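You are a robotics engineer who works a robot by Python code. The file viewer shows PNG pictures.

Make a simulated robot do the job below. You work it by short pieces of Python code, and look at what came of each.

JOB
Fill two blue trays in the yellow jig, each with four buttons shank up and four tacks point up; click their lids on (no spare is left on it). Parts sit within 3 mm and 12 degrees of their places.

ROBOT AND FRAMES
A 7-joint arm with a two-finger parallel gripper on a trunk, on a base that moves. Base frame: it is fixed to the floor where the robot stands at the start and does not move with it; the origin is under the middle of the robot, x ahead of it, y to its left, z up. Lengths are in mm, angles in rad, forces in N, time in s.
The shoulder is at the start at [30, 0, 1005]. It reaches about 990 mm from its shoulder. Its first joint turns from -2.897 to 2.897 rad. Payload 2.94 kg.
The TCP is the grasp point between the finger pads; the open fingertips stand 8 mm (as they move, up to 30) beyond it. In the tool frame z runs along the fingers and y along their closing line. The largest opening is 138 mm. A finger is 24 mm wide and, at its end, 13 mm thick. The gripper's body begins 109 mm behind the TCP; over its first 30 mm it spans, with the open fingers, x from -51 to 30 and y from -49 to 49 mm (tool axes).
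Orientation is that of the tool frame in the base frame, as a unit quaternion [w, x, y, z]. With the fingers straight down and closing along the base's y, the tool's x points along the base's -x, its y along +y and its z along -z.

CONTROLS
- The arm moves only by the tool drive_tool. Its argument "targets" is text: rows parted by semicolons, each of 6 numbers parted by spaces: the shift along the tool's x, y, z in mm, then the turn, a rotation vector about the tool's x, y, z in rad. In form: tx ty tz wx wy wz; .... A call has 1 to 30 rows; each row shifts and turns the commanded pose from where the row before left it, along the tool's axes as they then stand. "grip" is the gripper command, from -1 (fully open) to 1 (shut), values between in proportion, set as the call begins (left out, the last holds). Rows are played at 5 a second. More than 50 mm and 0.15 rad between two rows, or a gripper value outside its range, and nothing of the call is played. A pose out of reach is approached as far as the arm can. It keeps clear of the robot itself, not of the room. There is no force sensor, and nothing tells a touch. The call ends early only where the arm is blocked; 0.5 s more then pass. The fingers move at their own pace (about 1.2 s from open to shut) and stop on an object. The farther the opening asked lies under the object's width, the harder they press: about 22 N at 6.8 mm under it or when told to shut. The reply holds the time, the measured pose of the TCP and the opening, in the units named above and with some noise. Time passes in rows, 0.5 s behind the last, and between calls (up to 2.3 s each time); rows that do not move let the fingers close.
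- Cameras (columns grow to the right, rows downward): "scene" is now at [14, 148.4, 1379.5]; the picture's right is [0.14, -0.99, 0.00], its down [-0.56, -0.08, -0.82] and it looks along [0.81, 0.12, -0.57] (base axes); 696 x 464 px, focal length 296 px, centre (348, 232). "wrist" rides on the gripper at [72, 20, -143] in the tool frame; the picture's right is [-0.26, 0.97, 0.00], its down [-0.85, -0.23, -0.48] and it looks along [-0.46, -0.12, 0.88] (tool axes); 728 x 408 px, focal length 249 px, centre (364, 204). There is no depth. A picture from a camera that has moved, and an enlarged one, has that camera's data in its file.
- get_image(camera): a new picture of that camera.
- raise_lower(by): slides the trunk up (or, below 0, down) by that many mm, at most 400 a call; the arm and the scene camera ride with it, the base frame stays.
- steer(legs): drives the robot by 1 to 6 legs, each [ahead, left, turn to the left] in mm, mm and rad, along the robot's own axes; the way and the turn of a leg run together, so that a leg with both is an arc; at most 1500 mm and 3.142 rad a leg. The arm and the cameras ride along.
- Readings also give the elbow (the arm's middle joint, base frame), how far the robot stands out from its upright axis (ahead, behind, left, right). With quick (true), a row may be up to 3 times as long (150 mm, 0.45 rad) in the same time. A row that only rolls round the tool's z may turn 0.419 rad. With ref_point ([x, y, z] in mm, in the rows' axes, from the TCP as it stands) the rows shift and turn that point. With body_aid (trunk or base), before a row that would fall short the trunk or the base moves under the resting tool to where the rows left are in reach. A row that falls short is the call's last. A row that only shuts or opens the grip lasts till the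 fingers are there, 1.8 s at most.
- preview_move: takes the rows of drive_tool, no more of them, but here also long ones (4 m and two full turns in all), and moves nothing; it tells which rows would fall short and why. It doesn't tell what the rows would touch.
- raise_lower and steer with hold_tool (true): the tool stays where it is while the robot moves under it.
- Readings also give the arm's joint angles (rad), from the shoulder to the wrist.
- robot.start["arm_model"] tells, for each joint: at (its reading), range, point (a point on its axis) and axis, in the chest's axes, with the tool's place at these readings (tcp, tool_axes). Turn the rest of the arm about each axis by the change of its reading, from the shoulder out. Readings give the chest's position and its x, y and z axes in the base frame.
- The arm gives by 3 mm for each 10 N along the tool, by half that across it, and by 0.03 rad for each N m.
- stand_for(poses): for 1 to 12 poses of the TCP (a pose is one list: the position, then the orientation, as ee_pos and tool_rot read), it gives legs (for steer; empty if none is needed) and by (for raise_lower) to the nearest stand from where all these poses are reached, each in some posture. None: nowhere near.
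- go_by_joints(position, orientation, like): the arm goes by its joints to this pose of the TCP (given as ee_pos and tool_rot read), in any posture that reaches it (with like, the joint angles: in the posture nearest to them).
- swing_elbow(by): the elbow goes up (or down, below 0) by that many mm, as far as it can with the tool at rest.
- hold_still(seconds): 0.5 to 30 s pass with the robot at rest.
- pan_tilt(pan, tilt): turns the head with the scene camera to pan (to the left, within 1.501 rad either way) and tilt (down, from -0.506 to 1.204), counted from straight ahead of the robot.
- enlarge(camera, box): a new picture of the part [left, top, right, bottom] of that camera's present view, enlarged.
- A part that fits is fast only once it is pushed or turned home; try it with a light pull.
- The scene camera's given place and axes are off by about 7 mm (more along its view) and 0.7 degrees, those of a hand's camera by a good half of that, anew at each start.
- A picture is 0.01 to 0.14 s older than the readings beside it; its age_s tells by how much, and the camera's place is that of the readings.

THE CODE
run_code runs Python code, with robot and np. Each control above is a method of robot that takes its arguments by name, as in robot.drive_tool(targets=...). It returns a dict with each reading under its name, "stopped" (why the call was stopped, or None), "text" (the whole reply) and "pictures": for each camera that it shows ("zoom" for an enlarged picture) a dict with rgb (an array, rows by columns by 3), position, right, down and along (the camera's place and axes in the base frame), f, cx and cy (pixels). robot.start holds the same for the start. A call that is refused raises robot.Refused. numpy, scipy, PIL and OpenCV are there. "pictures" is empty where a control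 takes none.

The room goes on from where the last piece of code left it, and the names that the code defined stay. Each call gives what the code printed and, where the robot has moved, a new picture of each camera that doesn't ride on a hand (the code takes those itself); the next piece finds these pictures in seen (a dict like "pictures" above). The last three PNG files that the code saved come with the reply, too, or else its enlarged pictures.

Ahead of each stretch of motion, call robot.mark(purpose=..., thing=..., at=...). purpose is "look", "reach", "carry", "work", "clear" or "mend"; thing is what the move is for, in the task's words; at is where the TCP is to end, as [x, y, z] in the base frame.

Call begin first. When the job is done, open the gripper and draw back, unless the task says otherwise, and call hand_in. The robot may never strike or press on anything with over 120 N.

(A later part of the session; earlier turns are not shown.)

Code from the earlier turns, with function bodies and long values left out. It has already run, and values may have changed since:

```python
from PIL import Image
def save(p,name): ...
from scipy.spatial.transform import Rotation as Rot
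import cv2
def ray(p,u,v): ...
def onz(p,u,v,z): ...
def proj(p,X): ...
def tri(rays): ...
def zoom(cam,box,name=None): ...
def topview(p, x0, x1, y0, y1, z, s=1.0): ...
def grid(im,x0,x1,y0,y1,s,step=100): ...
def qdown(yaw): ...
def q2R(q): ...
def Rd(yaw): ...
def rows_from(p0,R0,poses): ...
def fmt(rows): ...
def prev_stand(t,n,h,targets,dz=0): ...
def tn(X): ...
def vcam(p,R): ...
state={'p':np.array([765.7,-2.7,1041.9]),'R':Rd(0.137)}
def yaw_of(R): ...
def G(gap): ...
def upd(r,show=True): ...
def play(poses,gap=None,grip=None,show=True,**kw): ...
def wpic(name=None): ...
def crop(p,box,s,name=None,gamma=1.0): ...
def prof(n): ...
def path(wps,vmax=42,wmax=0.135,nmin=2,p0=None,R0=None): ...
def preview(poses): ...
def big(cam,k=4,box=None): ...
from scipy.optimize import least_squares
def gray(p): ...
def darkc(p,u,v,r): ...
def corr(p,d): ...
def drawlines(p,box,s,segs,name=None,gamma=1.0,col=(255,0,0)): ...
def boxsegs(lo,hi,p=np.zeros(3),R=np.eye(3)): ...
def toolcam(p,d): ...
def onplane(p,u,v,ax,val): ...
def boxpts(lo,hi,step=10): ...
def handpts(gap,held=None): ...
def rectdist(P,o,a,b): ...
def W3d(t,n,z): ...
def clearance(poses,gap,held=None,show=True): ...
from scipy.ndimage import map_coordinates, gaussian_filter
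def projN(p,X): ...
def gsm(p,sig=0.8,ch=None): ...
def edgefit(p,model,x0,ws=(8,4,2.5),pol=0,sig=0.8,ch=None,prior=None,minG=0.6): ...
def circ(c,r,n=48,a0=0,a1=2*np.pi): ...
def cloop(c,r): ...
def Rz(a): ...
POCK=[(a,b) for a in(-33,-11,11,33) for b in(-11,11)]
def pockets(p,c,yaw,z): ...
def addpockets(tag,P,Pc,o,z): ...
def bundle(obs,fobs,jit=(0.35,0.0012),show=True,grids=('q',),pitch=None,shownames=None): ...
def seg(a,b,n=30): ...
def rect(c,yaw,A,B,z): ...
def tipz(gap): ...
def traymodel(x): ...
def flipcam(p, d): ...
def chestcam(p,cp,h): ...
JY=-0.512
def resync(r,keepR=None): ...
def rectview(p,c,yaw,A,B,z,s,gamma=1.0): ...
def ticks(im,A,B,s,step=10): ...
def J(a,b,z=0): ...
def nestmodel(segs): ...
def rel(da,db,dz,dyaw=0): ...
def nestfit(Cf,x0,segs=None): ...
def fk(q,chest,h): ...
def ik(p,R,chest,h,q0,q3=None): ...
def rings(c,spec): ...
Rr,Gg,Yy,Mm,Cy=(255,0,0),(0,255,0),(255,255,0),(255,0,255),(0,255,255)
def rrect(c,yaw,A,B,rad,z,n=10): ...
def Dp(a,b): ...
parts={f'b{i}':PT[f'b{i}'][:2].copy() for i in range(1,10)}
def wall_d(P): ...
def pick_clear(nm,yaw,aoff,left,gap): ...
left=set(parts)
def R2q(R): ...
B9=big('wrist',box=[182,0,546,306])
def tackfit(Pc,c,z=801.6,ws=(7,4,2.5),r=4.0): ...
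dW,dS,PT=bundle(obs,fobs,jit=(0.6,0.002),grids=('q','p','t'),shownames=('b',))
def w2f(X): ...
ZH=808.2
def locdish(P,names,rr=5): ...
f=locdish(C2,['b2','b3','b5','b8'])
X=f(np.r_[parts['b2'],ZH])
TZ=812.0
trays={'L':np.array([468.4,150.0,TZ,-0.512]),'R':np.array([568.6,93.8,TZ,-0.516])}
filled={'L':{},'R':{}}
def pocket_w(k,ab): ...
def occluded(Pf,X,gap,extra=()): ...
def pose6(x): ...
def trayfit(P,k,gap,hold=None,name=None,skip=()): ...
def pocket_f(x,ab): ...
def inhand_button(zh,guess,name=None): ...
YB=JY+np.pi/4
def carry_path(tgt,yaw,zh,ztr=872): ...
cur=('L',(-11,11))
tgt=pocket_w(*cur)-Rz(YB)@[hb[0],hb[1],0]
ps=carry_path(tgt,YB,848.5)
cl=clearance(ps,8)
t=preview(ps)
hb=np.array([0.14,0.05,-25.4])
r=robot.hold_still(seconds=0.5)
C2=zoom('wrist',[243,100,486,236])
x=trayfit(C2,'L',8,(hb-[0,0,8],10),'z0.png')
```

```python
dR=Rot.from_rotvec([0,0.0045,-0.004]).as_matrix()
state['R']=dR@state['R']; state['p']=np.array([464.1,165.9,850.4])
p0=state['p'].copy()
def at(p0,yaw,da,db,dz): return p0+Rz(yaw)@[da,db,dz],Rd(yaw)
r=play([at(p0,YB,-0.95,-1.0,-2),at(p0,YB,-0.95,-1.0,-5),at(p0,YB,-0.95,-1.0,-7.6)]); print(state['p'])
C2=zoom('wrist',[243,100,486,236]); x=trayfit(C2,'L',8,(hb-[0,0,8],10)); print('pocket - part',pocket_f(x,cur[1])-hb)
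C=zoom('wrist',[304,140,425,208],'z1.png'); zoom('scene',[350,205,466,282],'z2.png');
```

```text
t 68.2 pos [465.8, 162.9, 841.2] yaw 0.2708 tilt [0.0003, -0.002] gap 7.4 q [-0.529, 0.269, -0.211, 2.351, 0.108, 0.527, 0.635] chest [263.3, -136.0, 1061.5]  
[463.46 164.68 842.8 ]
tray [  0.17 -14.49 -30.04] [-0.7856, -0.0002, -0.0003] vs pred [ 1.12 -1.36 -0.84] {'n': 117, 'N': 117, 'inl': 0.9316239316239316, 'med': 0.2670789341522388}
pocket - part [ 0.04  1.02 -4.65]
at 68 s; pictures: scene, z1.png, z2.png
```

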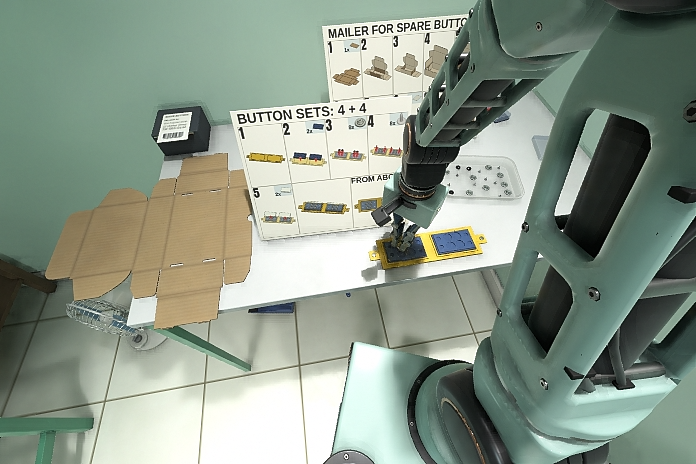

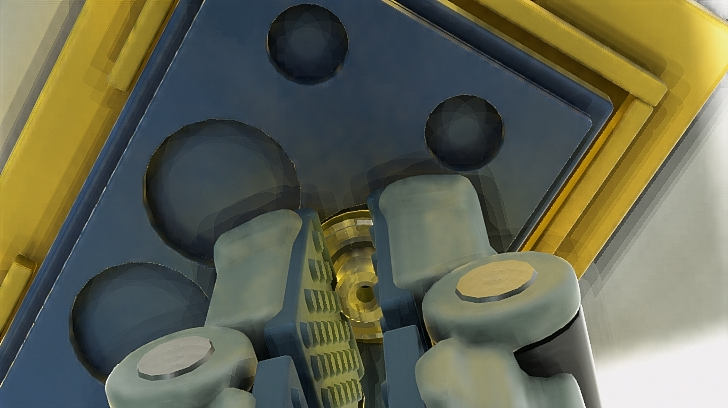

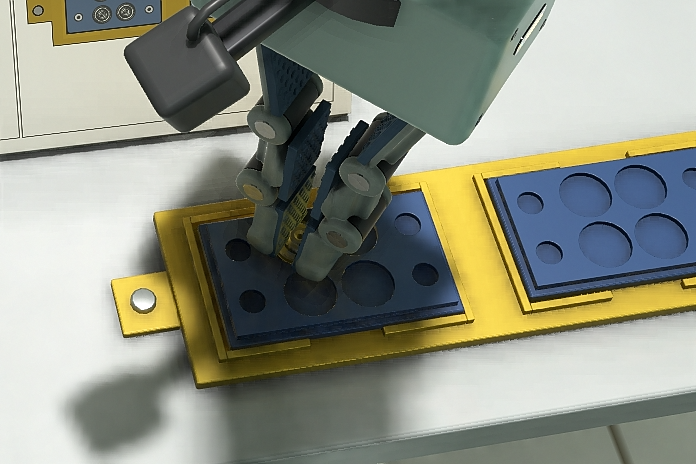

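```python
print(state['r']['chest axes'])
robot.mark(purpose='clear',thing='button in the left tray',at=[465,163,865])
r=play([rel(0,0,0)],gap=15)
C2=zoom('wrist',[243,100,486,236]); x=trayfit(C2,'L',15,(hb-[0,0,8],10)); pk=pocket_f(x,cur[1]); print(pk)
C=zoom('wrist',[304,140,425,208]); Cf=flipcam(C,dW); a=darkc(C,365,292,8); print(a)
c=onz(Cf,*a,pk[2]+4.6); print(c)
drawlines(Cf,[270,190,470,370],5,rings(c,[(3.9,c[2]+0.6,Rr),(8.9,c[2]-4.3,Gg)])+rings(pk,[(9.87,pk[2],Cy)]),'z0.png',0.7);
```

```text
[[0.7803, 0.6254, -0.0001], [-0.6254, 0.7803, 0.0], [0.0001, 0.0001, 1.0]]
t 68.8 pos [463.1, 163.4, 842.4] yaw 0.2708 tilt [0.002, 0.0003] gap 15.4 q [-0.529, 0.269, -0.211, 2.351, 0.106, 0.527, 0.637] chest [263.2, -136.1, 1061.5]  
tray [  0.12 -14.51 -30.49] [-0.7857, -0.001, -0.0009] vs pred [-1.4  -0.18 -0.09] {'n': 108, 'N': 108, 'inl': 0.9444444444444444, 'med': 0.2521279024269534}
[  0.13   1.04 -30.51]
(np.float64(363.2461835504691), np.float64(296.2156029755777))
[  0.75  -0.52 -25.91]
at 69 s; pictures: scene, z0.png
```

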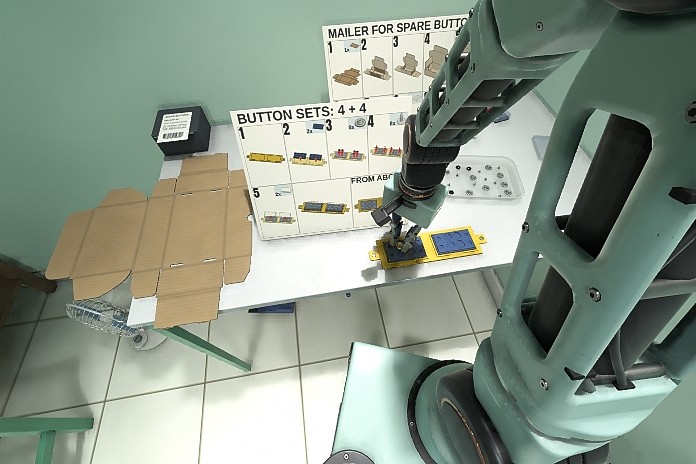

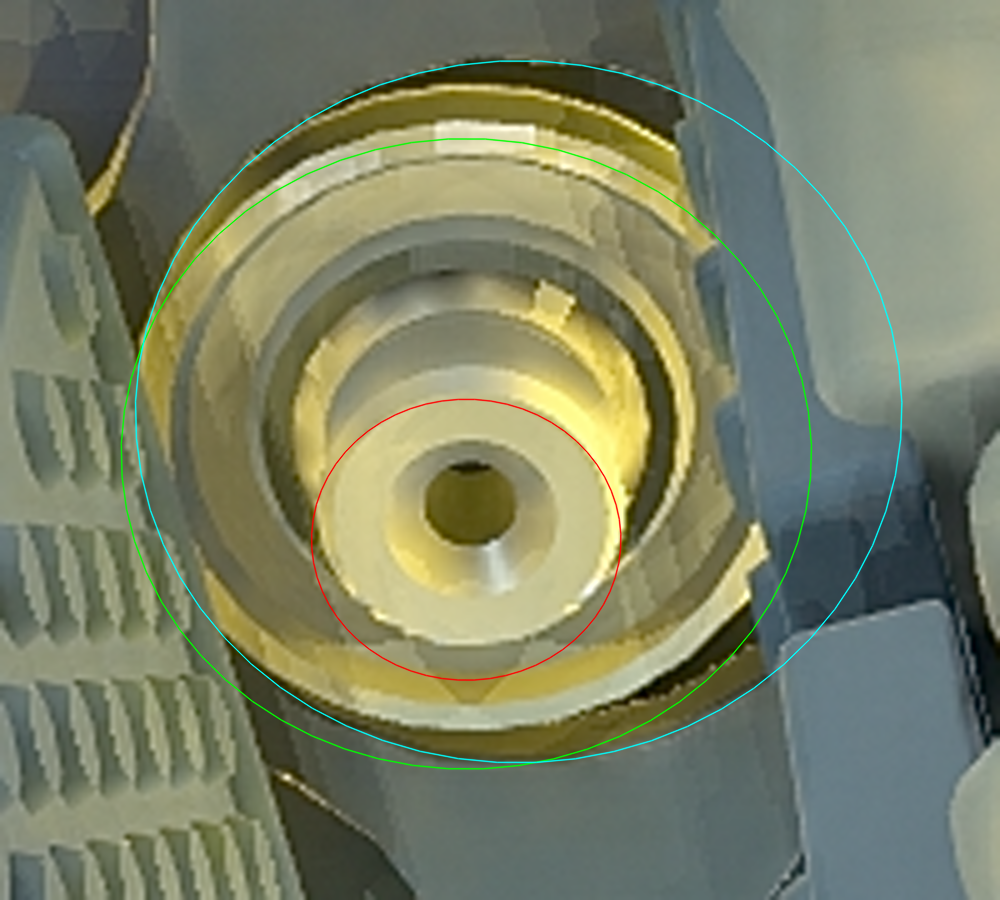

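```python
filled['L'][(-11,11)]='b'; left.discard('b2')
LOG=[]
def holefit(Pf,g,ws=(8,5,3,2)):
    def m(x):
        a,ta=circ([x[0],x[1],g[2]],1.18,24); b,tb=circ([x[0],x[1],g[2]+0.7],2.25,32); return np.vstack([a,b]),np.vstack([ta,tb])
    best=None
    for da,db in[(0,0),(.7,0),(-.7,0),(0,.7),(0,-.7)]:
        x,q=edgefit(Pf,m,[g[0]+da,g[1]+db],ws=(4,3,2),sig=0.7); sc=q['n']*q['inl']-5*q['med']
        if best is None or sc>best[0]: best=(sc,x,q)
    return np.r_[best[1],g[2]],best[2]
print(holefit(Cf,[0.1,-0.3,-26.0]))
def reach_path(tgt,yaw,zh,ztr=870):
    p0=state['p']; y0=yaw_of(state['R']); d=tgt[:2]-p0[:2]; u=d/np.linalg.norm(d)
    if tn(p0)[0]<400: mid=J(25,22)[:2]; u=(mid-p0[:2])/np.linalg.norm(mid-p0[:2]); fr=0.28
    else: mid=p0[:2]+d/2; fr=0.45
    wps=[(np.r_[p0[:2]+0.3*u,p0[2]+14],Rd(y0)),(np.r_[p0[:2]+14*u,ztr-4],Rd(y0+0.02*(yaw-y0))),(np.r_[mid,ztr+4],Rd(y0+fr*(yaw-y0)))]
    u=(tgt[:2]-mid)/np.linalg.norm(tgt[:2]-mid)
    wps+=[(np.r_[tgt[:2]-10*u,zh+18],Rd(yaw)),(np.r_[tgt[:2],zh+7],Rd(yaw))]
    return path(wps,vmax=42)+[(np.r_[tgt[:2],zh+2],Rd(yaw)),(np.r_[tgt[:2],zh],Rd(yaw))]
def visible_buttons(gap):
    Pf=flipcam(dict(f=249*3,cx=121*3,cy=94*3,rgb=np.zeros((408,728,3))),dW); out=[]
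    for k in sorted(left):
        if k[0]=='b':
            X=w2f(np.r_[parts[k],ZH]); ring=X+np.array([[2,0,0],[-2,0,0],[0,2,0],[0,-2,0]])
            if not occluded(Pf,ring,gap).any(): out.append(k)
    return out
def look_button(nm,gap,name=None):
    C2=zoom('wrist',[243,110,486,246]); f=locdish(C2,visible_buttons(gap)); X=f(np.r_[parts[nm],ZH])
    C=zoom('wrist',[304,140,425,208],name); Xh,q=holefit(flipcam(C,dW),X)
    y=yaw_of(state['R']); err=np.r_[parts[nm],ZH]-Rz(y)@Xh-state['p']
    print(nm,'at',Xh,'pred',X,round(q['inl'],2),'true-cmd (tool)',Rz(-y)@err); LOG.append((nm,state['p'].copy(),y,err)); return Xh
def go_button(nm,yaw,aoff):
    print('clear',pick_clear(nm,yaw,aoff,left,15))
    tgt=np.r_[parts[nm],0]-Rz(yaw)@[aoff,0,0]
    ps=reach_path(tgt,yaw,845); cl=clearance(ps,15); t=preview(ps)
    assert 'every row' in t and min([v[0] for v in cl.values()])>15
    robot.mark(purpose='reach',thing='button',at=[float(tgt[0]),float(tgt[1]),834])
    play(ps,gap=15); return look_button(nm,15,'z0.png')
X=go_button('b4',0.68,0)
zoom('scene',[350,215,466,292],'z1.png');
```

```text
(array([  0.13,  -0.26, -26.  ]), {'n': 48, 'N': 56, 'inl': 0.9791666666666666, 'med': 0.3119985890784674})
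clear (np.float64(9.727733816466849), 't6')
{'card1': (43, 0, [-16.0, 40.0, 5.0])}
11 rows: every row is in reach
t 71.5 pos [765.0, 189.0, 846.2] yaw 0.6834 tilt [-0.0044, 0.0005] gap 15.4 q [-0.026, 0.756, -0.197, 1.471, 0.171, 0.934, -0.225] chest [263.2, -136.1, 1061.6]  
locdish [ 0.47 -0.06  0.45] [-0.0054, -0.0019, 0.0003] [0.1, -0.1, -0.1, 0.3, 0.0, -0.3]
b4 at [  2.26  -0.14 -37.55] pred [  2.15   0.05 -37.55] 0.98 true-cmd (tool) [-2.26  0.14  0.75]
at 71 s; pictures: scene, z0.png, z1.png
```

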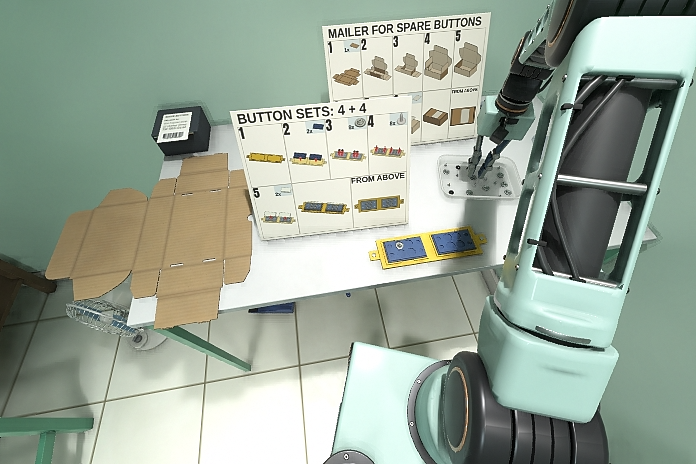

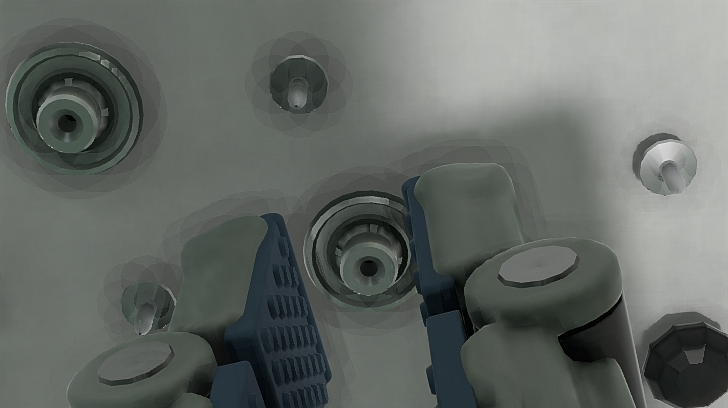

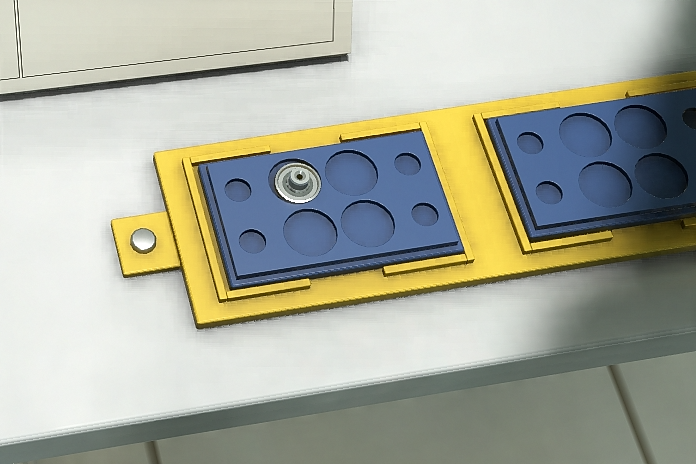

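```python
def grasp_button(nm,X,aoff,ka=0.5):
    dz=X[2]+25.2; da=ka*(X[0]-aoff); db=0.7*X[1]
    play([rel(da,db,dz*0.45),rel(da,db,dz*0.85),rel(da,db,dz)])
    X=look_button(nm,15,'z0.png')
    ok=abs(X[1])<2.2 and -26.6<X[2]<-23.5 and abs(X[0]-aoff)<2.5
    if not ok: print('NOT CLOSING'); return None
    r=play([rel(0,0,0)],grip=1)
    C=zoom('wrist',[304,140,425,208],'z1.png'); Xh,q=holefit(flipcam(C,dW),[X[0],0,X[2]]); print('in hand',Xh,q)
    assert 6<r['finger_gap']<8.5
    left.discard(nm)
    return np.array([Xh[0] if abs(Xh[0]-X[0])<0.8 else X[0],0.0,X[2]])
def look_pocket(cur,hb,gap,name=None,rad=10):
    C2=zoom('wrist',[243,100,486,236]); x=trayfit(C2,cur[0],gap,(hb-[0,0,8],rad),name); pk=pocket_f(x,cur[1]); d=pk-hb
    y=yaw_of(state['R']); err=pocket_w(*cur)-Rz(y)@pk-state['p']
    print('pocket - part',d,'true-cmd (tool)',Rz(-y)@err); LOG.append((cur,state['p'].copy(),y,err)); return d
def carry_button(cur,hb,zh=None):
    tgt=pocket_w(*cur)-Rz(YB)@[hb[0],hb[1],0]
    zh=zh or TZ-hb[2]+7+3
    ps=carry_path(tgt,YB,zh); cl=clearance(ps,8); t=preview(ps)
    assert 'every row' in t and min([v[0] for v in cl.values()])>15
    robot.mark(purpose='carry',thing='button to the %s tray'%{'L':'left','R':'right'}[cur[0]],at=[float(tgt[0]),float(tgt[1]),843])
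    play(ps); return look_pocket(cur,hb,8,'z2.png')
hb=grasp_button('b4',X,0,ka=0)
if hb is not None:
    cur=('L',(11,-11)); d=carry_button(cur,hb)
```

```text
t 72.5 pos [766.8, 189.8, 835.0] yaw 0.6834 tilt [-0.0044, 0.0005] gap 15.4 q [-0.023, 0.777, -0.194, 1.471, 0.175, 0.913, -0.229] chest [262.9, -136.2, 1061.6]  
locdish [1.29 0.33 0.44] [-0.0125, -0.0036, -0.002] [0.1, -0.1, -0.1, 0.9, 0.0, -0.5]
b4 at [  1.15   1.93 -26.37] pred [  1.1    0.82 -26.37] 0.7 true-cmd (tool) [-1.15 -1.83  1.92]
t 73.3 pos [765.0, 190.3, 833.3] yaw 0.6834 tilt [-0.0032, 0.0031] gap 7.7 q [-0.023, 0.777, -0.192, 1.473, 0.175, 0.908, -0.229] chest [263.0, -136.2, 1061.6]  
in hand [  2.3   -0.28 -26.37] {'n': 49, 'N': 56, 'inl': 0.8775510204081632, 'med': 0.2898008018072751}
{'card1': (52, 6, [-16.0, 37.0, 4.0])}
11 rows: every row is in reach
t 75.8 pos [470.5, 135.4, 849.4] yaw 0.2728 tilt [0.0003, -0.002] gap 7.7 q [-0.489, 0.216, -0.234, 2.407, 0.096, 0.527, 0.578] chest [263.2, -136.0, 1061.6]  
tray [  1.57  13.8  -35.5 ] [-0.7873, -0.0003, 0.0003] vs pred [-0.34 -0.82  1.9 ] {'n': 116, 'N': 116, 'inl': 0.9310344827586207, 'med': 0.2545891453085522}
pocket - part [ 0.39 -1.75 -9.12] true-cmd (tool) [-0.39  1.75 -0.88]
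at 76 s; pictures: scene, z0.png, z1.png, z2.png
```

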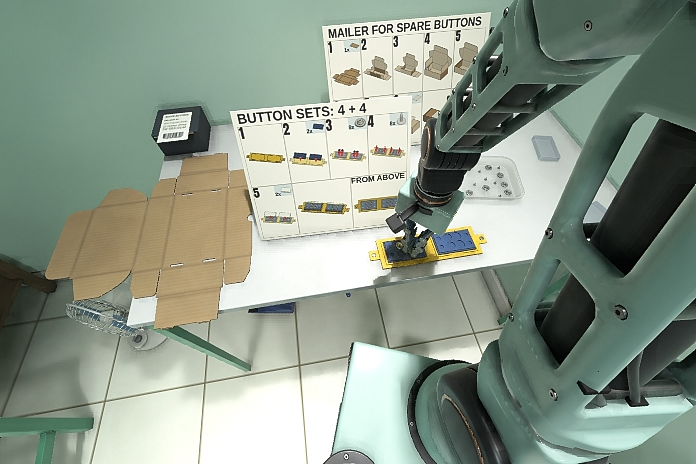

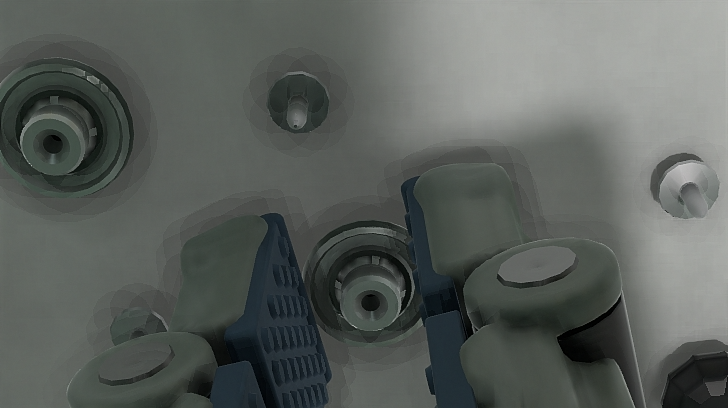

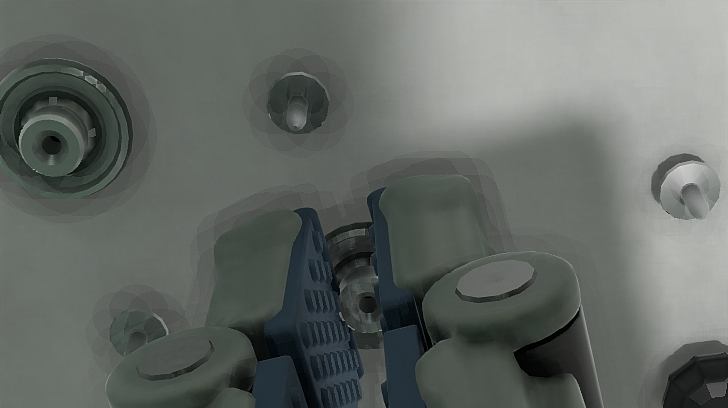

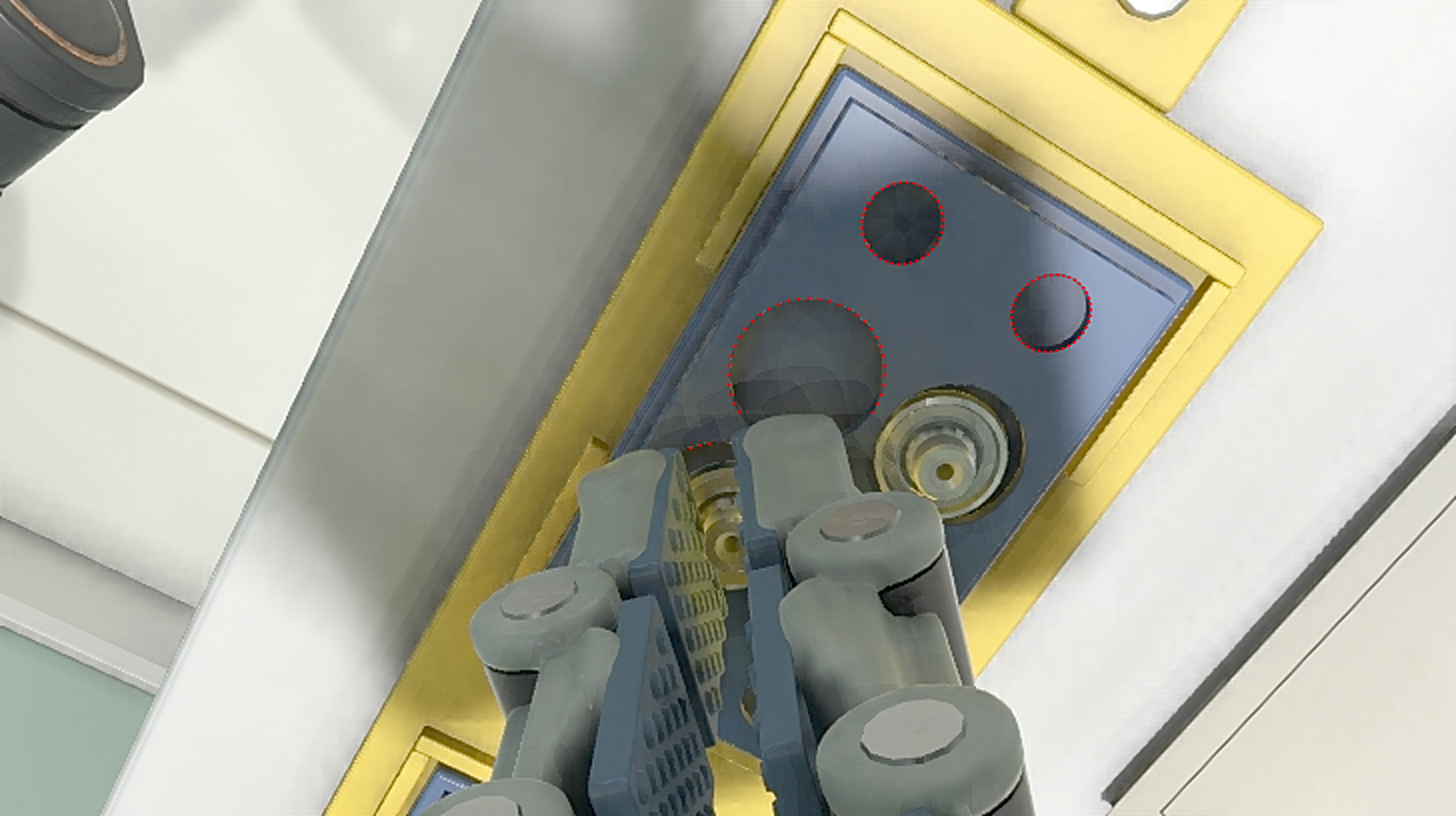

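```python
hb=np.array([1.8,0,-25.9])
def resid():
    return Rz(-yaw_of(state['R']))@(state['m']-state['p'])
print(resid())
play([rel(-0.6,-1.05,-1.2),rel(-0.6,-1.05,-2.2)]); print(resid())
d=look_pocket(cur,hb,8,'z2.png')
```

```text
[-0.77  0.93  1.03]
t 76.6 pos [470.0, 134.5, 846.4] yaw 0.2728 tilt [0.0, 0.0] gap 7.7 q [-0.483, 0.222, -0.232, 2.414, 0.101, 0.513, 0.571] chest [263.2, -136.0, 1061.6]  
[-0.9   1.25  0.23]
tray [  2.21  15.73 -32.44] [-0.7872, -0.0006, 0.0001] vs pred [-0.43  0.37  1.96] {'n': 109, 'N': 110, 'inl': 0.8990825688073395, 'med': 0.25295035296717466}
pocket - part [ 0.38  0.17 -6.53] true-cmd (tool) [-0.43  0.88 -1.73]
at 77 s; pictures: scene, z2.png
```

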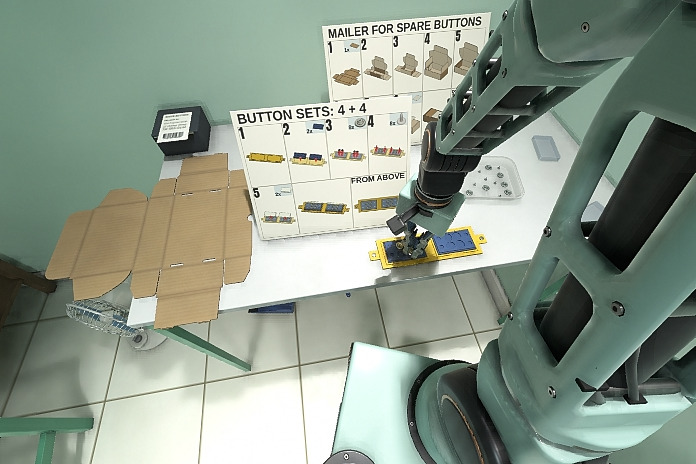

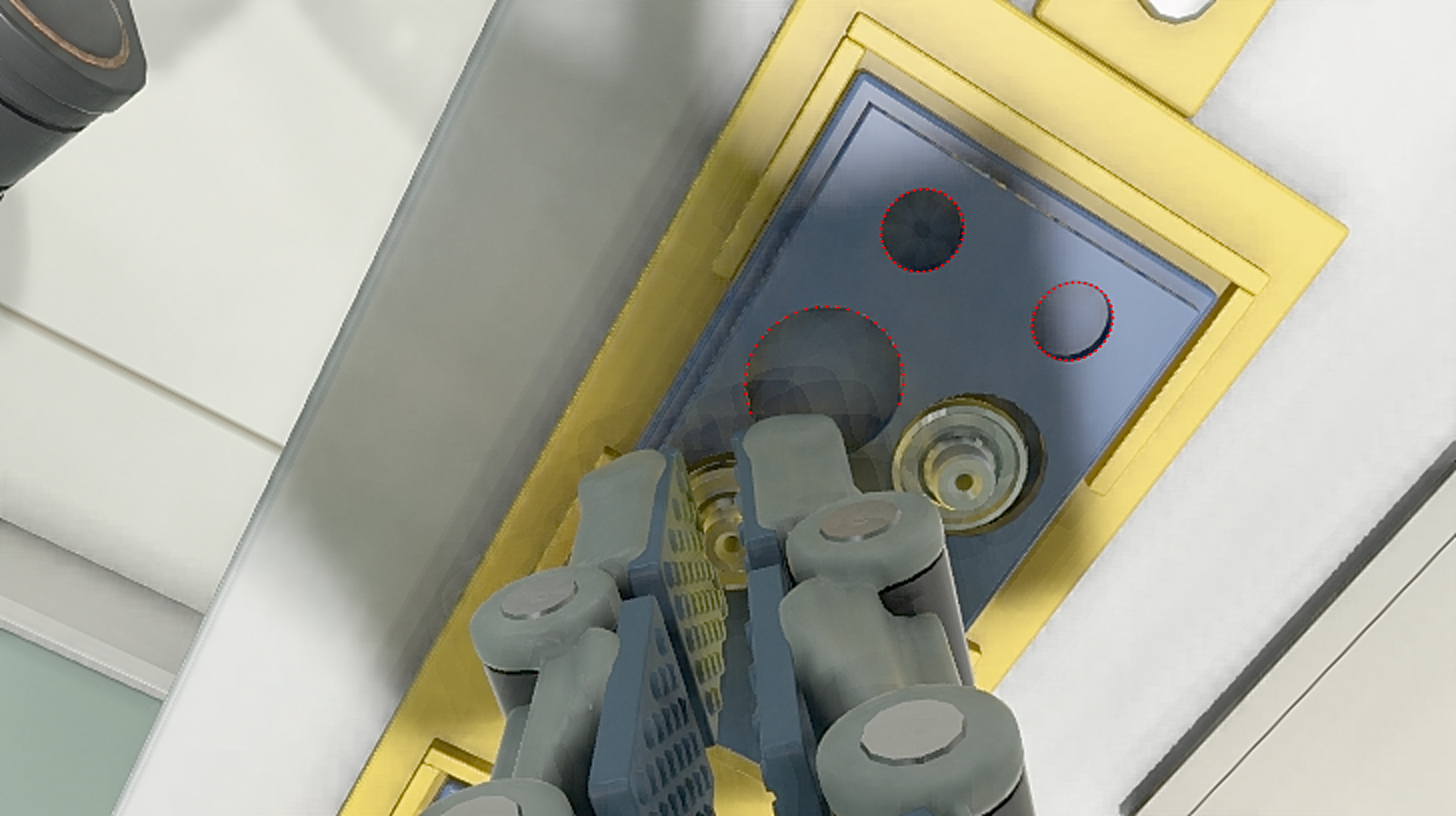

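```python
play([rel(0.2,0.1,-2.0)]); print(resid())
d=look_pocket(cur,hb,8)
def release(cur,kind,gap,name='z1.png'):
    robot.mark(purpose='clear',thing={'b':'button','t':'tack'}[kind]+' in its pocket',at=[float(v) for v in state['p']+[0,0,25]])
    play([rel(0,0,0)],gap=gap); filled[cur[0]][cur[1]]=kind
    return zoom('wrist',[304,140,425,208],name)
if d[2]>-5.6 and np.hypot(d[0],d[1])<1.3:
    release(cur,'b',15)
    X=go_button('b3',0.82,-4.5)
    zoom('scene',[350,215,466,292],'z2.png')
```

```text
t 77.2 pos [471.6, 134.1, 844.0] yaw 0.2728 tilt [-0.002, -0.0003] gap 7.7 q [-0.48, 0.227, -0.232, 2.412, 0.105, 0.511, 0.564] chest [263.3, -136.0, 1061.6]  
[ 0.34  0.33 -0.17]
tray [  0.75  15.82 -31.06] [-0.7869, -0.0002, 0.0001] vs pred [-0.46 -0.35  0.94] {'n': 112, 'N': 113, 'inl': 0.9107142857142857, 'med': 0.2597314866591197}
pocket - part [-1.08  0.27 -5.15] true-cmd (tool) [ 0.83  0.68 -1.11]
t 77.7 pos [471.5, 134.0, 844.1] yaw 0.2728 tilt [0.0, 0.0] gap 15.3 q [-0.48, 0.227, -0.232, 2.412, 0.103, 0.511, 0.564] chest [263.2, -136.1, 1061.6]  
clear (np.float64(9.031572389381147), 'wall')
{'card1': (50, 2, [-16.0, 40.0, 5.0])}
10 rows: every row is in reach
t 80.0 pos [719.4, 167.1, 846.1] yaw 0.8145 tilt [-0.0016, 0.0037] gap 15.3 q [-0.052, 0.639, -0.197, 1.695, 0.164, 0.822, -0.356] chest [263.3, -136.1, 1061.5]  
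locdish [ 0.27 -0.36  1.94] [-0.0024, -0.0002, -0.0003] [-0.0, 0.0, 0.0, -0.0]
b3 at [ -3.7   -0.99 -35.96] pred [ -3.73  -1.03 -35.96] 0.88 true-cmd (tool) [-0.8   0.99 -0.84]
at 80 s; pictures: scene, z1.png, z0.png, z2.png
```

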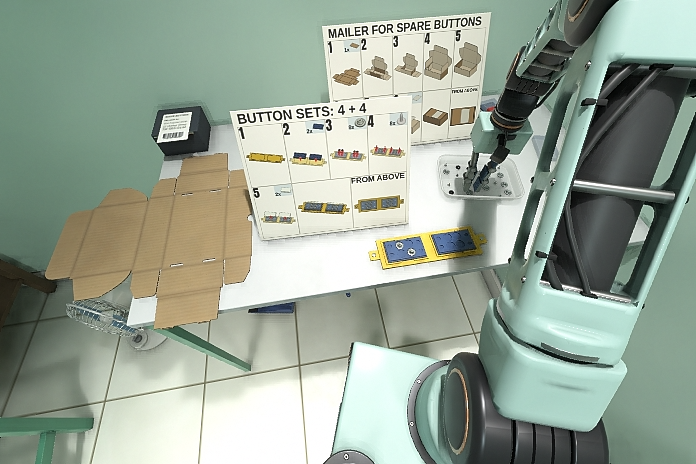

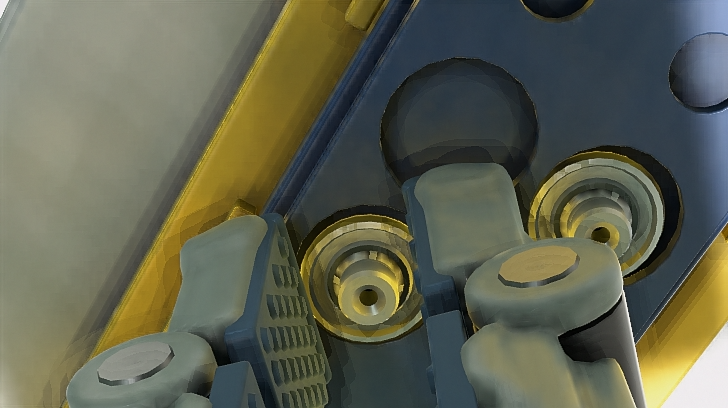

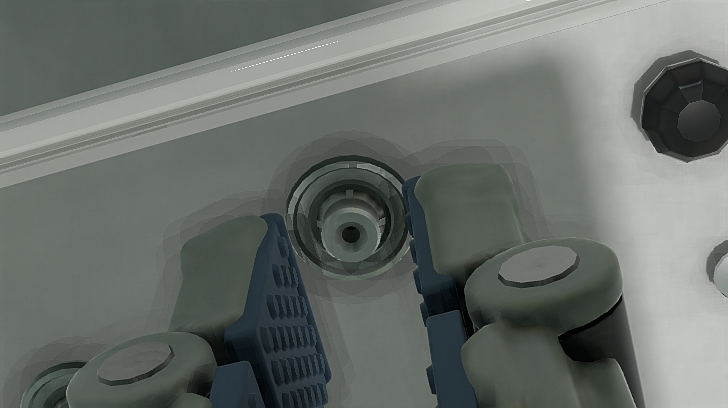

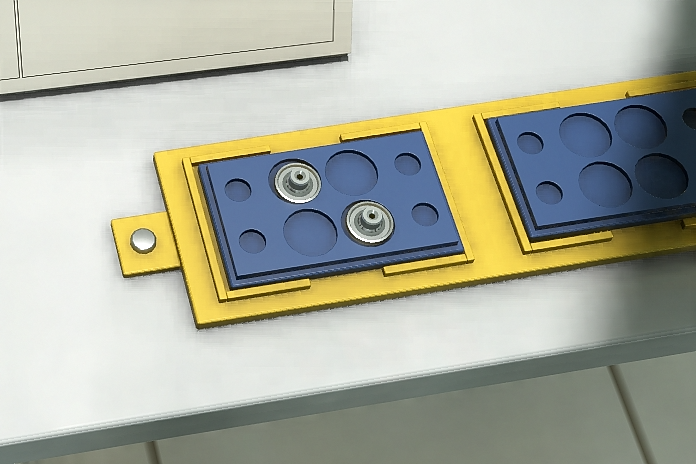

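```python
ZT=801.6
B9c=corr(B9,dW); offb=np.mean([onz(B9c,*darkc(B9,*(proj(B9c,PT[f'b{i}'])+[0,1]),6),ZH)[:2]-parts[f'b{i}'] for i in (1,2,3,4,5,7,8,9)],0); print(offb)
for nm in ('t1','t2','t3','t4','t7','t9'):
    x,q=tackfit(B9c,parts[nm]+offb); print(nm,x[:2]-offb-parts[nm],round(q['inl'],2)); parts[nm]=x[:2]-offb if nm!='t9' else (x[:2]-offb+parts[nm])/2
def locdish2(P,gap,show=True):
    Pf=flipcam(P,dW); O=[];X=[];S=[];N=[]
    R=Rz(-yaw_of(state['R'])); tp=0.5*(state['m']+state['p']+[0,0,0.7]); tf=lambda Xw:R@(np.array(Xw)-tp)
    for k in sorted(left):
        if k[0]=='k': continue
        Xf=tf(np.r_[parts[k],ZH if k[0]=='b' else ZT]); rr=2.5 if k[0]=='b' else 4.5
        if occluded(Pf,circ(Xf,rr,8)[0],gap).any(): continue
        if k[0]=='b':
            uv=proj(Pf,Xf); uv=darkc(P,uv[0]-.5,uv[1]-.5,9); uv=darkc(P,uv[0]-.5,uv[1]-.5,5); s=0.4
        else:
            best=None
            for da,db in[(0,0),(1.3,0),(-1.3,0),(0,1.3),(0,-1.3)]:
                x,q=tackfit(Pf,Xf+[da,db,0],Xf[2],ws=(5,3,2),r=3.92); sc=q['n']*q['inl']
                if best is None or sc>best[0]: best=(sc,x)
                if sc>35: break
            if best[0]<28: continue
            uv=proj(Pf,[best[1][0],best[1][1],Xf[2]]); s=0.7
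        O.append(uv);X.append(Xf);S.append(s);N.append(k)
    if not O: return tf
    O=np.array(O);X=np.array(X);S=np.array(S)[:,None]
    def res(x): return np.r_[((projN(Pf,X@Rot.from_rotvec(x[3:]).as_matrix().T+x[:3])-O)/S).ravel(),x[:2]/1.5,x[2]/0.9,x[3:5]/0.002,x[5]/0.004]
    s=least_squares(res,np.zeros(6),loss='cauchy',f_scale=1.5)
    if show: print('locdish',s.x[:3],np.round(s.x[3:],4).tolist(),dict(zip(N,np.round(s.fun[:-6].reshape(-1,2)*S,1).tolist())))
    return lambda Xw: Rot.from_rotvec(s.x[3:]).apply(tf(Xw))+s.x[:3]
def look_button(nm,gap,name=None):
    C2=zoom('wrist',[243,110,486,246]); f=locdish2(C2,gap); X=f(np.r_[parts[nm],ZH])
    C=zoom('wrist',[304,140,425,208],name); Cf=flipcam(C,dW); uv=proj(Cf,X); uv=darkc(C,uv[0]-.5,uv[1]-.5,14); uv=darkc(C,uv[0]-.5,uv[1]-.5,10); Xh=onz(Cf,*uv,X[2])
    y=yaw_of(state['R']); err=np.r_[parts[nm],ZH]-Rz(y)@Xh-state['p']
    print(nm,'at',Xh,'pred',X,'true-cmd (tool)',Rz(-y)@err,'resid',resid()); LOG.append((nm,state['p'].copy(),y,err)); return Xh
X=look_button('b3',15)
hb=grasp_button('b3',X,-4.5,ka=0.3); print(hb)
```

```text
[0.46 0.23]
t1 [0.08 0.05] 0.8
t2 [ 0.4  -0.04] 0.97
t3 [0.4  0.12] 0.84
t4 [0.01 0.05] 1.0
t7 [ 0.24 -0.04] 0.87
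t9 [-0.01 -0.41] 0.74
locdish [ 0.46 -0.66  1.96] [-0.0007, -0.0001, 0.0053] {'b3': [-0.0, 0.1], 'b9': [0.0, -0.1]}
b3 at [ -4.29  -0.85 -35.74] pred [ -3.79  -0.98 -35.74] true-cmd (tool) [-0.21  0.85 -1.06] resid [-0.49  0.55  1.1 ]
t 80.9 pos [719.5, 166.0, 833.9] yaw 0.8226 tilt [0.0002, 0.0045] gap 15.3 q [-0.047, 0.654, -0.19, 1.703, 0.166, 0.798, -0.368] chest [263.1, -136.1, 1061.6]  
locdish [ 1.15 -1.1   0.31] [-0.0002, -0.0, 0.0006] {'t9': [0.0, -0.1]}
b3 at [ -3.43   0.39 -26.03] pred [ -2.77  -0.67 -26.03] true-cmd (tool) [-1.14  0.21 -0.24] resid [-1.29  0.33 -0.56]
t 86.2 pos [719.5, 165.8, 834.1] yaw 0.8226 tilt [0.0002, 0.0045] gap 7.3 q [-0.045, 0.654, -0.19, 1.703, 0.166, 0.798, -0.37] chest [263.2, -136.1, 1061.5]  
in hand [ -2.59  -0.15 -26.03] {'n': 55, 'N': 56, 'inl': 0.7818181818181819, 'med': 0.27500977857244685}
[ -3.43   0.   -26.03]
at 86 s; pictures: scene, z0.png, z1.png
```

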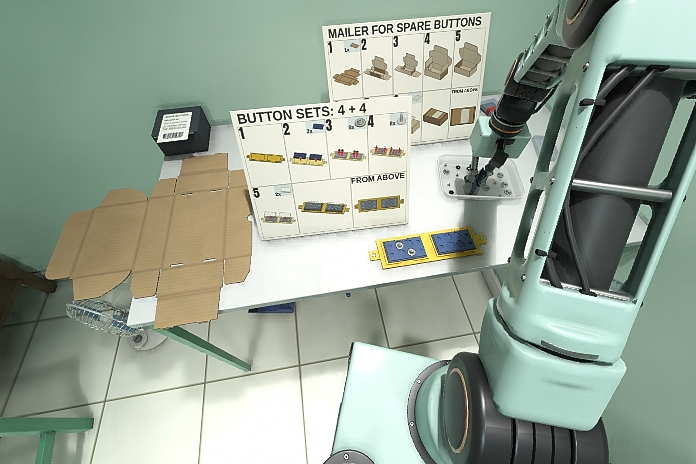

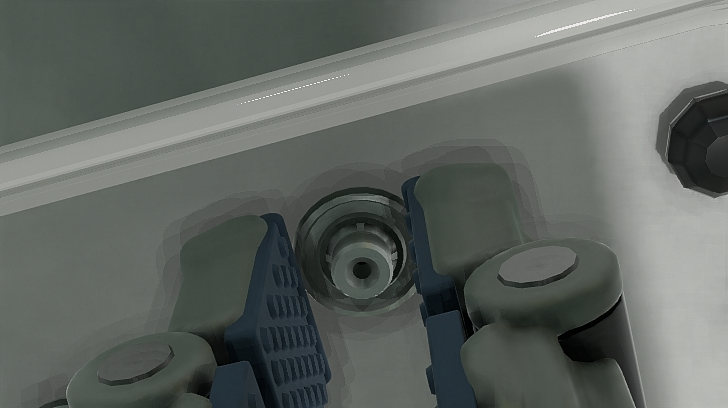

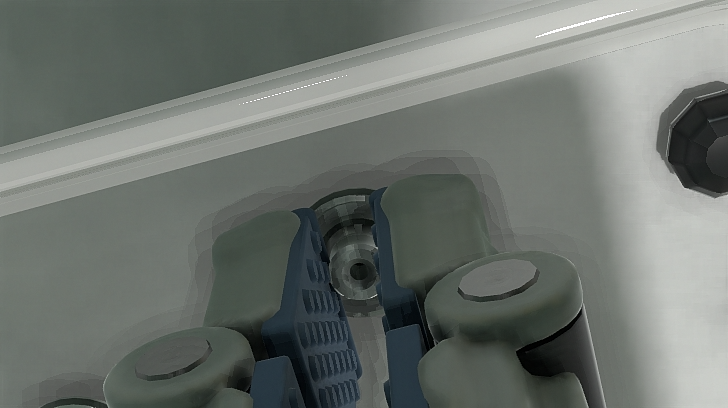

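```python
def hough(Pf,g,rings_,rng=2.5,step=0.1,sig=0.9,gap=None):
    im=gsm(Pf,sig); gy,gx=np.gradient(im)
    P=[];Nn=[];Wt=[]
    for rr,dz,pol,n in rings_:
        p_,t_=circ([g[0],g[1],g[2]+dz],rr,n); P.append(p_); Nn.append(np.c_[t_[:,1],-t_[:,0],0*t_[:,0]]); Wt+= [pol]*n
    P=np.vstack(P);Nn=np.vstack(Nn);Wt=np.array(Wt)
    uv=projN(Pf,P); nv=projN(Pf,P+0.05*Nn)-uv; nv/=np.linalg.norm(nv,axis=1)[:,None]
    ja=proj(Pf,np.array(g)+[1,0,0])-proj(Pf,g); jb=proj(Pf,np.array(g)+[0,1,0])-proj(Pf,g)
    s=np.arange(-rng,rng+1e-6,step); A,B=np.meshgrid(s,s,indexing='ij'); D=A[...,None]*ja+B[...,None]*jb
    Q=uv[None,None]+D[:,:,None,:]-0.5
    gr=map_coordinates(gx,[Q[...,1],Q[...,0]],order=1)*nv[:,0]+map_coordinates(gy,[Q[...,1],Q[...,0]],order=1)*nv[:,1]
    gr=np.where(Wt==0,np.abs(gr),gr*Wt); sc=np.tanh(gr/2.5).mean(-1)
    i,j=np.unravel_index(sc.argmax(),sc.shape); return np.array([g[0]+s[i],g[1]+s[j],g[2]]),float(sc.max())
BR=[(1.15,0,1,32),(2.25,0.7,0,24),(3.8,0.45,0,32)]
C=zoom('wrist',[304,140,425,208]); print(hough(flipcam(C,dW),[-3.4,0,-26],BR))
def look_button(nm,gap,name=None):
    C2=zoom('wrist',[243,110,486,246]); f=locdish2(C2,gap); X=f(np.r_[parts[nm],ZH])
    C=zoom('wrist',[304,140,425,208],name); Xh,sc=hough(flipcam(C,dW),X,BR)
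    y=yaw_of(state['R']); err=np.r_[parts[nm],ZH]-Rz(y)@Xh-state['p']
    print(nm,'at',Xh,round(sc,2),'pred',X,'true-cmd (tool)',Rz(-y)@err,'resid',resid()); LOG.append((nm,state['p'].copy(),y,err)); return Xh
hb=np.array([-2.6,0,-25.9])
cur=('L',(11,11)); d=carry_button(cur,hb); print(resid())
```

```text
(array([ -2.6,  -0.2, -26. ]), 0.8376512383237529)
{'card1': (36, 8, [-16.0, 37.0, 4.0])}
9 rows: every row is in reach
t 88.3 pos [485.7, 156.2, 846.2] yaw 0.2728 tilt [0.0, 0.0] gap 7.3 q [-0.501, 0.272, -0.257, 2.328, 0.133, 0.553, 0.545] chest [263.2, -136.1, 1061.5]  
tray [-18.81  -1.27 -34.24] [-0.7893, 0.0001, 0.0003] vs pred [-0.48  0.04 -0.04] {'n': 131, 'N': 131, 'inl': 0.816793893129771, 'med': 0.5067981860445194}
pocket - part [-0.66 -1.33 -8.35] true-cmd (tool) [ 0.66  1.33 -1.65]
[ 0.18  1.3  -1.7 ]
at 88 s; pictures: scene, z2.png
```

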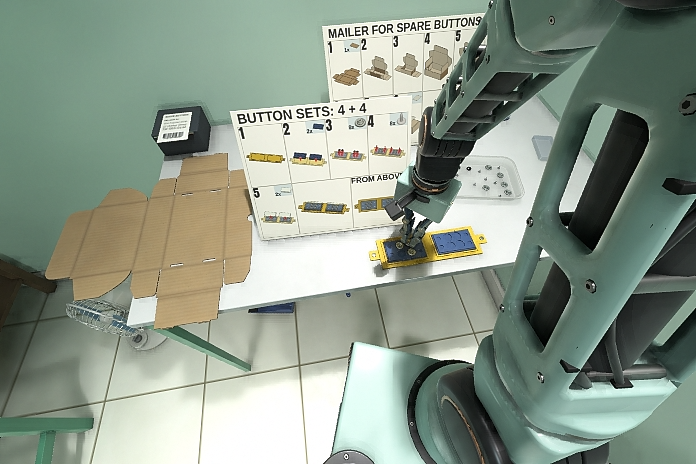

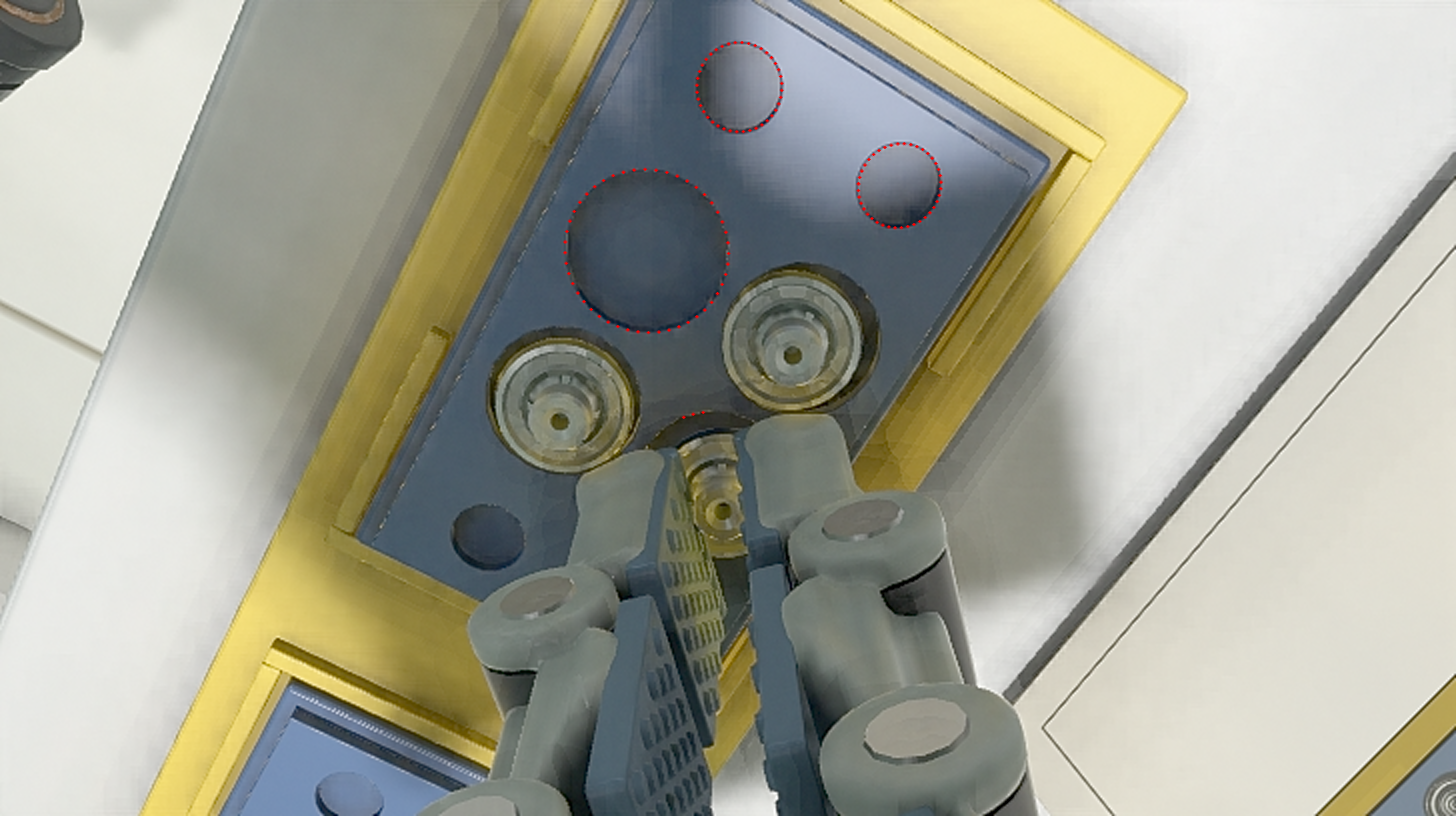

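```python
def seat(cur,hb,d,H,tol,gap,look,maxit=5):
    """d: pocket rim centre minus the part's reference point; H: reference point above the part's base"""
    for it in range(maxit):
        above=-d[2]-H; lat=np.hypot(d[0],d[1])
        if above<-1.0: return d
        if lat>tol and above>-0.3:
            dz=-(above-0.9) if above>1.3 else (0 if above>0.4 else 0.6)
            play([rel(0.75*d[0],0.75*d[1],dz)])
        else:
            k=0.5; play([rel(k*d[0],k*d[1],-(above+2)*0.6),rel(k*d[0],k*d[1],-(above+2.0))])
        d=look()
    return d if -d[2]-H<-1.0 else None
def seat_button(cur,hb,d):
    d=seat(cur,hb,d,6.6,0.75,8,lambda:look_pocket(cur,hb,8,'z2.png'))
    if d is None: print('NOT SEATED'); return False
    release(cur,'b',13,'z1.png'); return True
if seat_button(cur,hb,d):
    X=go_button('b6',0.82,5.0)
    zoom('scene',[350,215,466,292],'z2.png')
```

```text
t 88.8 pos [485.7, 155.2, 844.9] yaw 0.2747 tilt [-0.0023, 0.0017] gap 7.3 q [-0.497, 0.272, -0.255, 2.332, 0.134, 0.55, 0.538] chest [263.2, -136.1, 1061.5]  
tray [-18.53   0.13 -33.09] [-0.7952, -0.0221, 0.0001] vs pred [-0.47  0.44 -0.19] {'n': 127, 'N': 128, 'inl': 0.7637795275590551, 'med': 0.49254187712721975}
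pocket - part [-0.38 -0.03 -7.18] true-cmd (tool) [ 0.87  1.03 -1.97]
t 89.5 pos [486.0, 154.9, 846.1] yaw 0.2747 tilt [-0.0023, 0.0017] gap 7.3 q [-0.496, 0.278, -0.255, 2.332, 0.136, 0.546, 0.536] chest [263.2, -136.1, 1061.5]  
tray [-18.54   0.24 -32.04] [-0.7903, -0.0005, 0.0003] vs pred [-0.27  0.18  2.06] {'n': 128, 'N': 129, 'inl': 0.78125, 'med': 0.5113847449165736}
pocket - part [-0.38  0.17 -6.14] true-cmd (tool) [ 1.06  0.85 -0.43]
t 90.1 pos [486.5, 152.9, 844.1] yaw 0.2747 tilt [-0.0023, 0.0017] gap 7.3 q [-0.494, 0.279, -0.253, 2.335, 0.138, 0.539, 0.534] chest [263.2, -136.0, 1061.5]  
tray [-18.23   0.52 -30.12] [-0.7925, -0.0012, 0.0005] vs pred [-0.03 -1.6   1.98] {'n': 127, 'N': 128, 'inl': 0.7952755905511811, 'med': 0.4910892135173089}
pocket - part [-0.08  0.41 -4.23] true-cmd (tool) [ 0.95  0.52 -0.8 ]
t 90.7 pos [486.6, 153.0, 844.1] yaw 0.2747 tilt [-0.0023, 0.0017] gap 12.8 q [-0.494, 0.281, -0.253, 2.335, 0.138, 0.539, 0.534] chest [263.2, -136.1, 1061.5]  
clear (np.float64(3.611075104828082), 'wall')
{'card1': (41, 0, [-16.0, 40.0, 5.0])}
12 rows: every row is in reach
t 93.4 pos [824.6, 182.3, 843.9] yaw 0.8163 tilt [0.001, 0.0026] gap 15.0 q [0.056, 0.881, -0.197, 1.239, 0.182, 1.037, -0.417] chest [263.3, -136.2, 1061.8]  
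locdish [1.09 1.05 1.93] [0.0003, -0.0002, -0.0027] {'b7': [-1.3, -0.0], 'b8': [0.3, 0.4], 't5': [-0.4, -0.2], 't6': [0.8, -1.0], 't7': [-0.4, -0.2]}
b6 at [  5.89   1.66 -34.67] 0.94 pred [  6.19   1.26 -34.67] true-cmd (tool) [-0.89 -1.66 -2.13] resid [-0.19 -0.42 -1.1 ]
at 93 s; pictures: scene, z1.png, z0.png, z2.png
```

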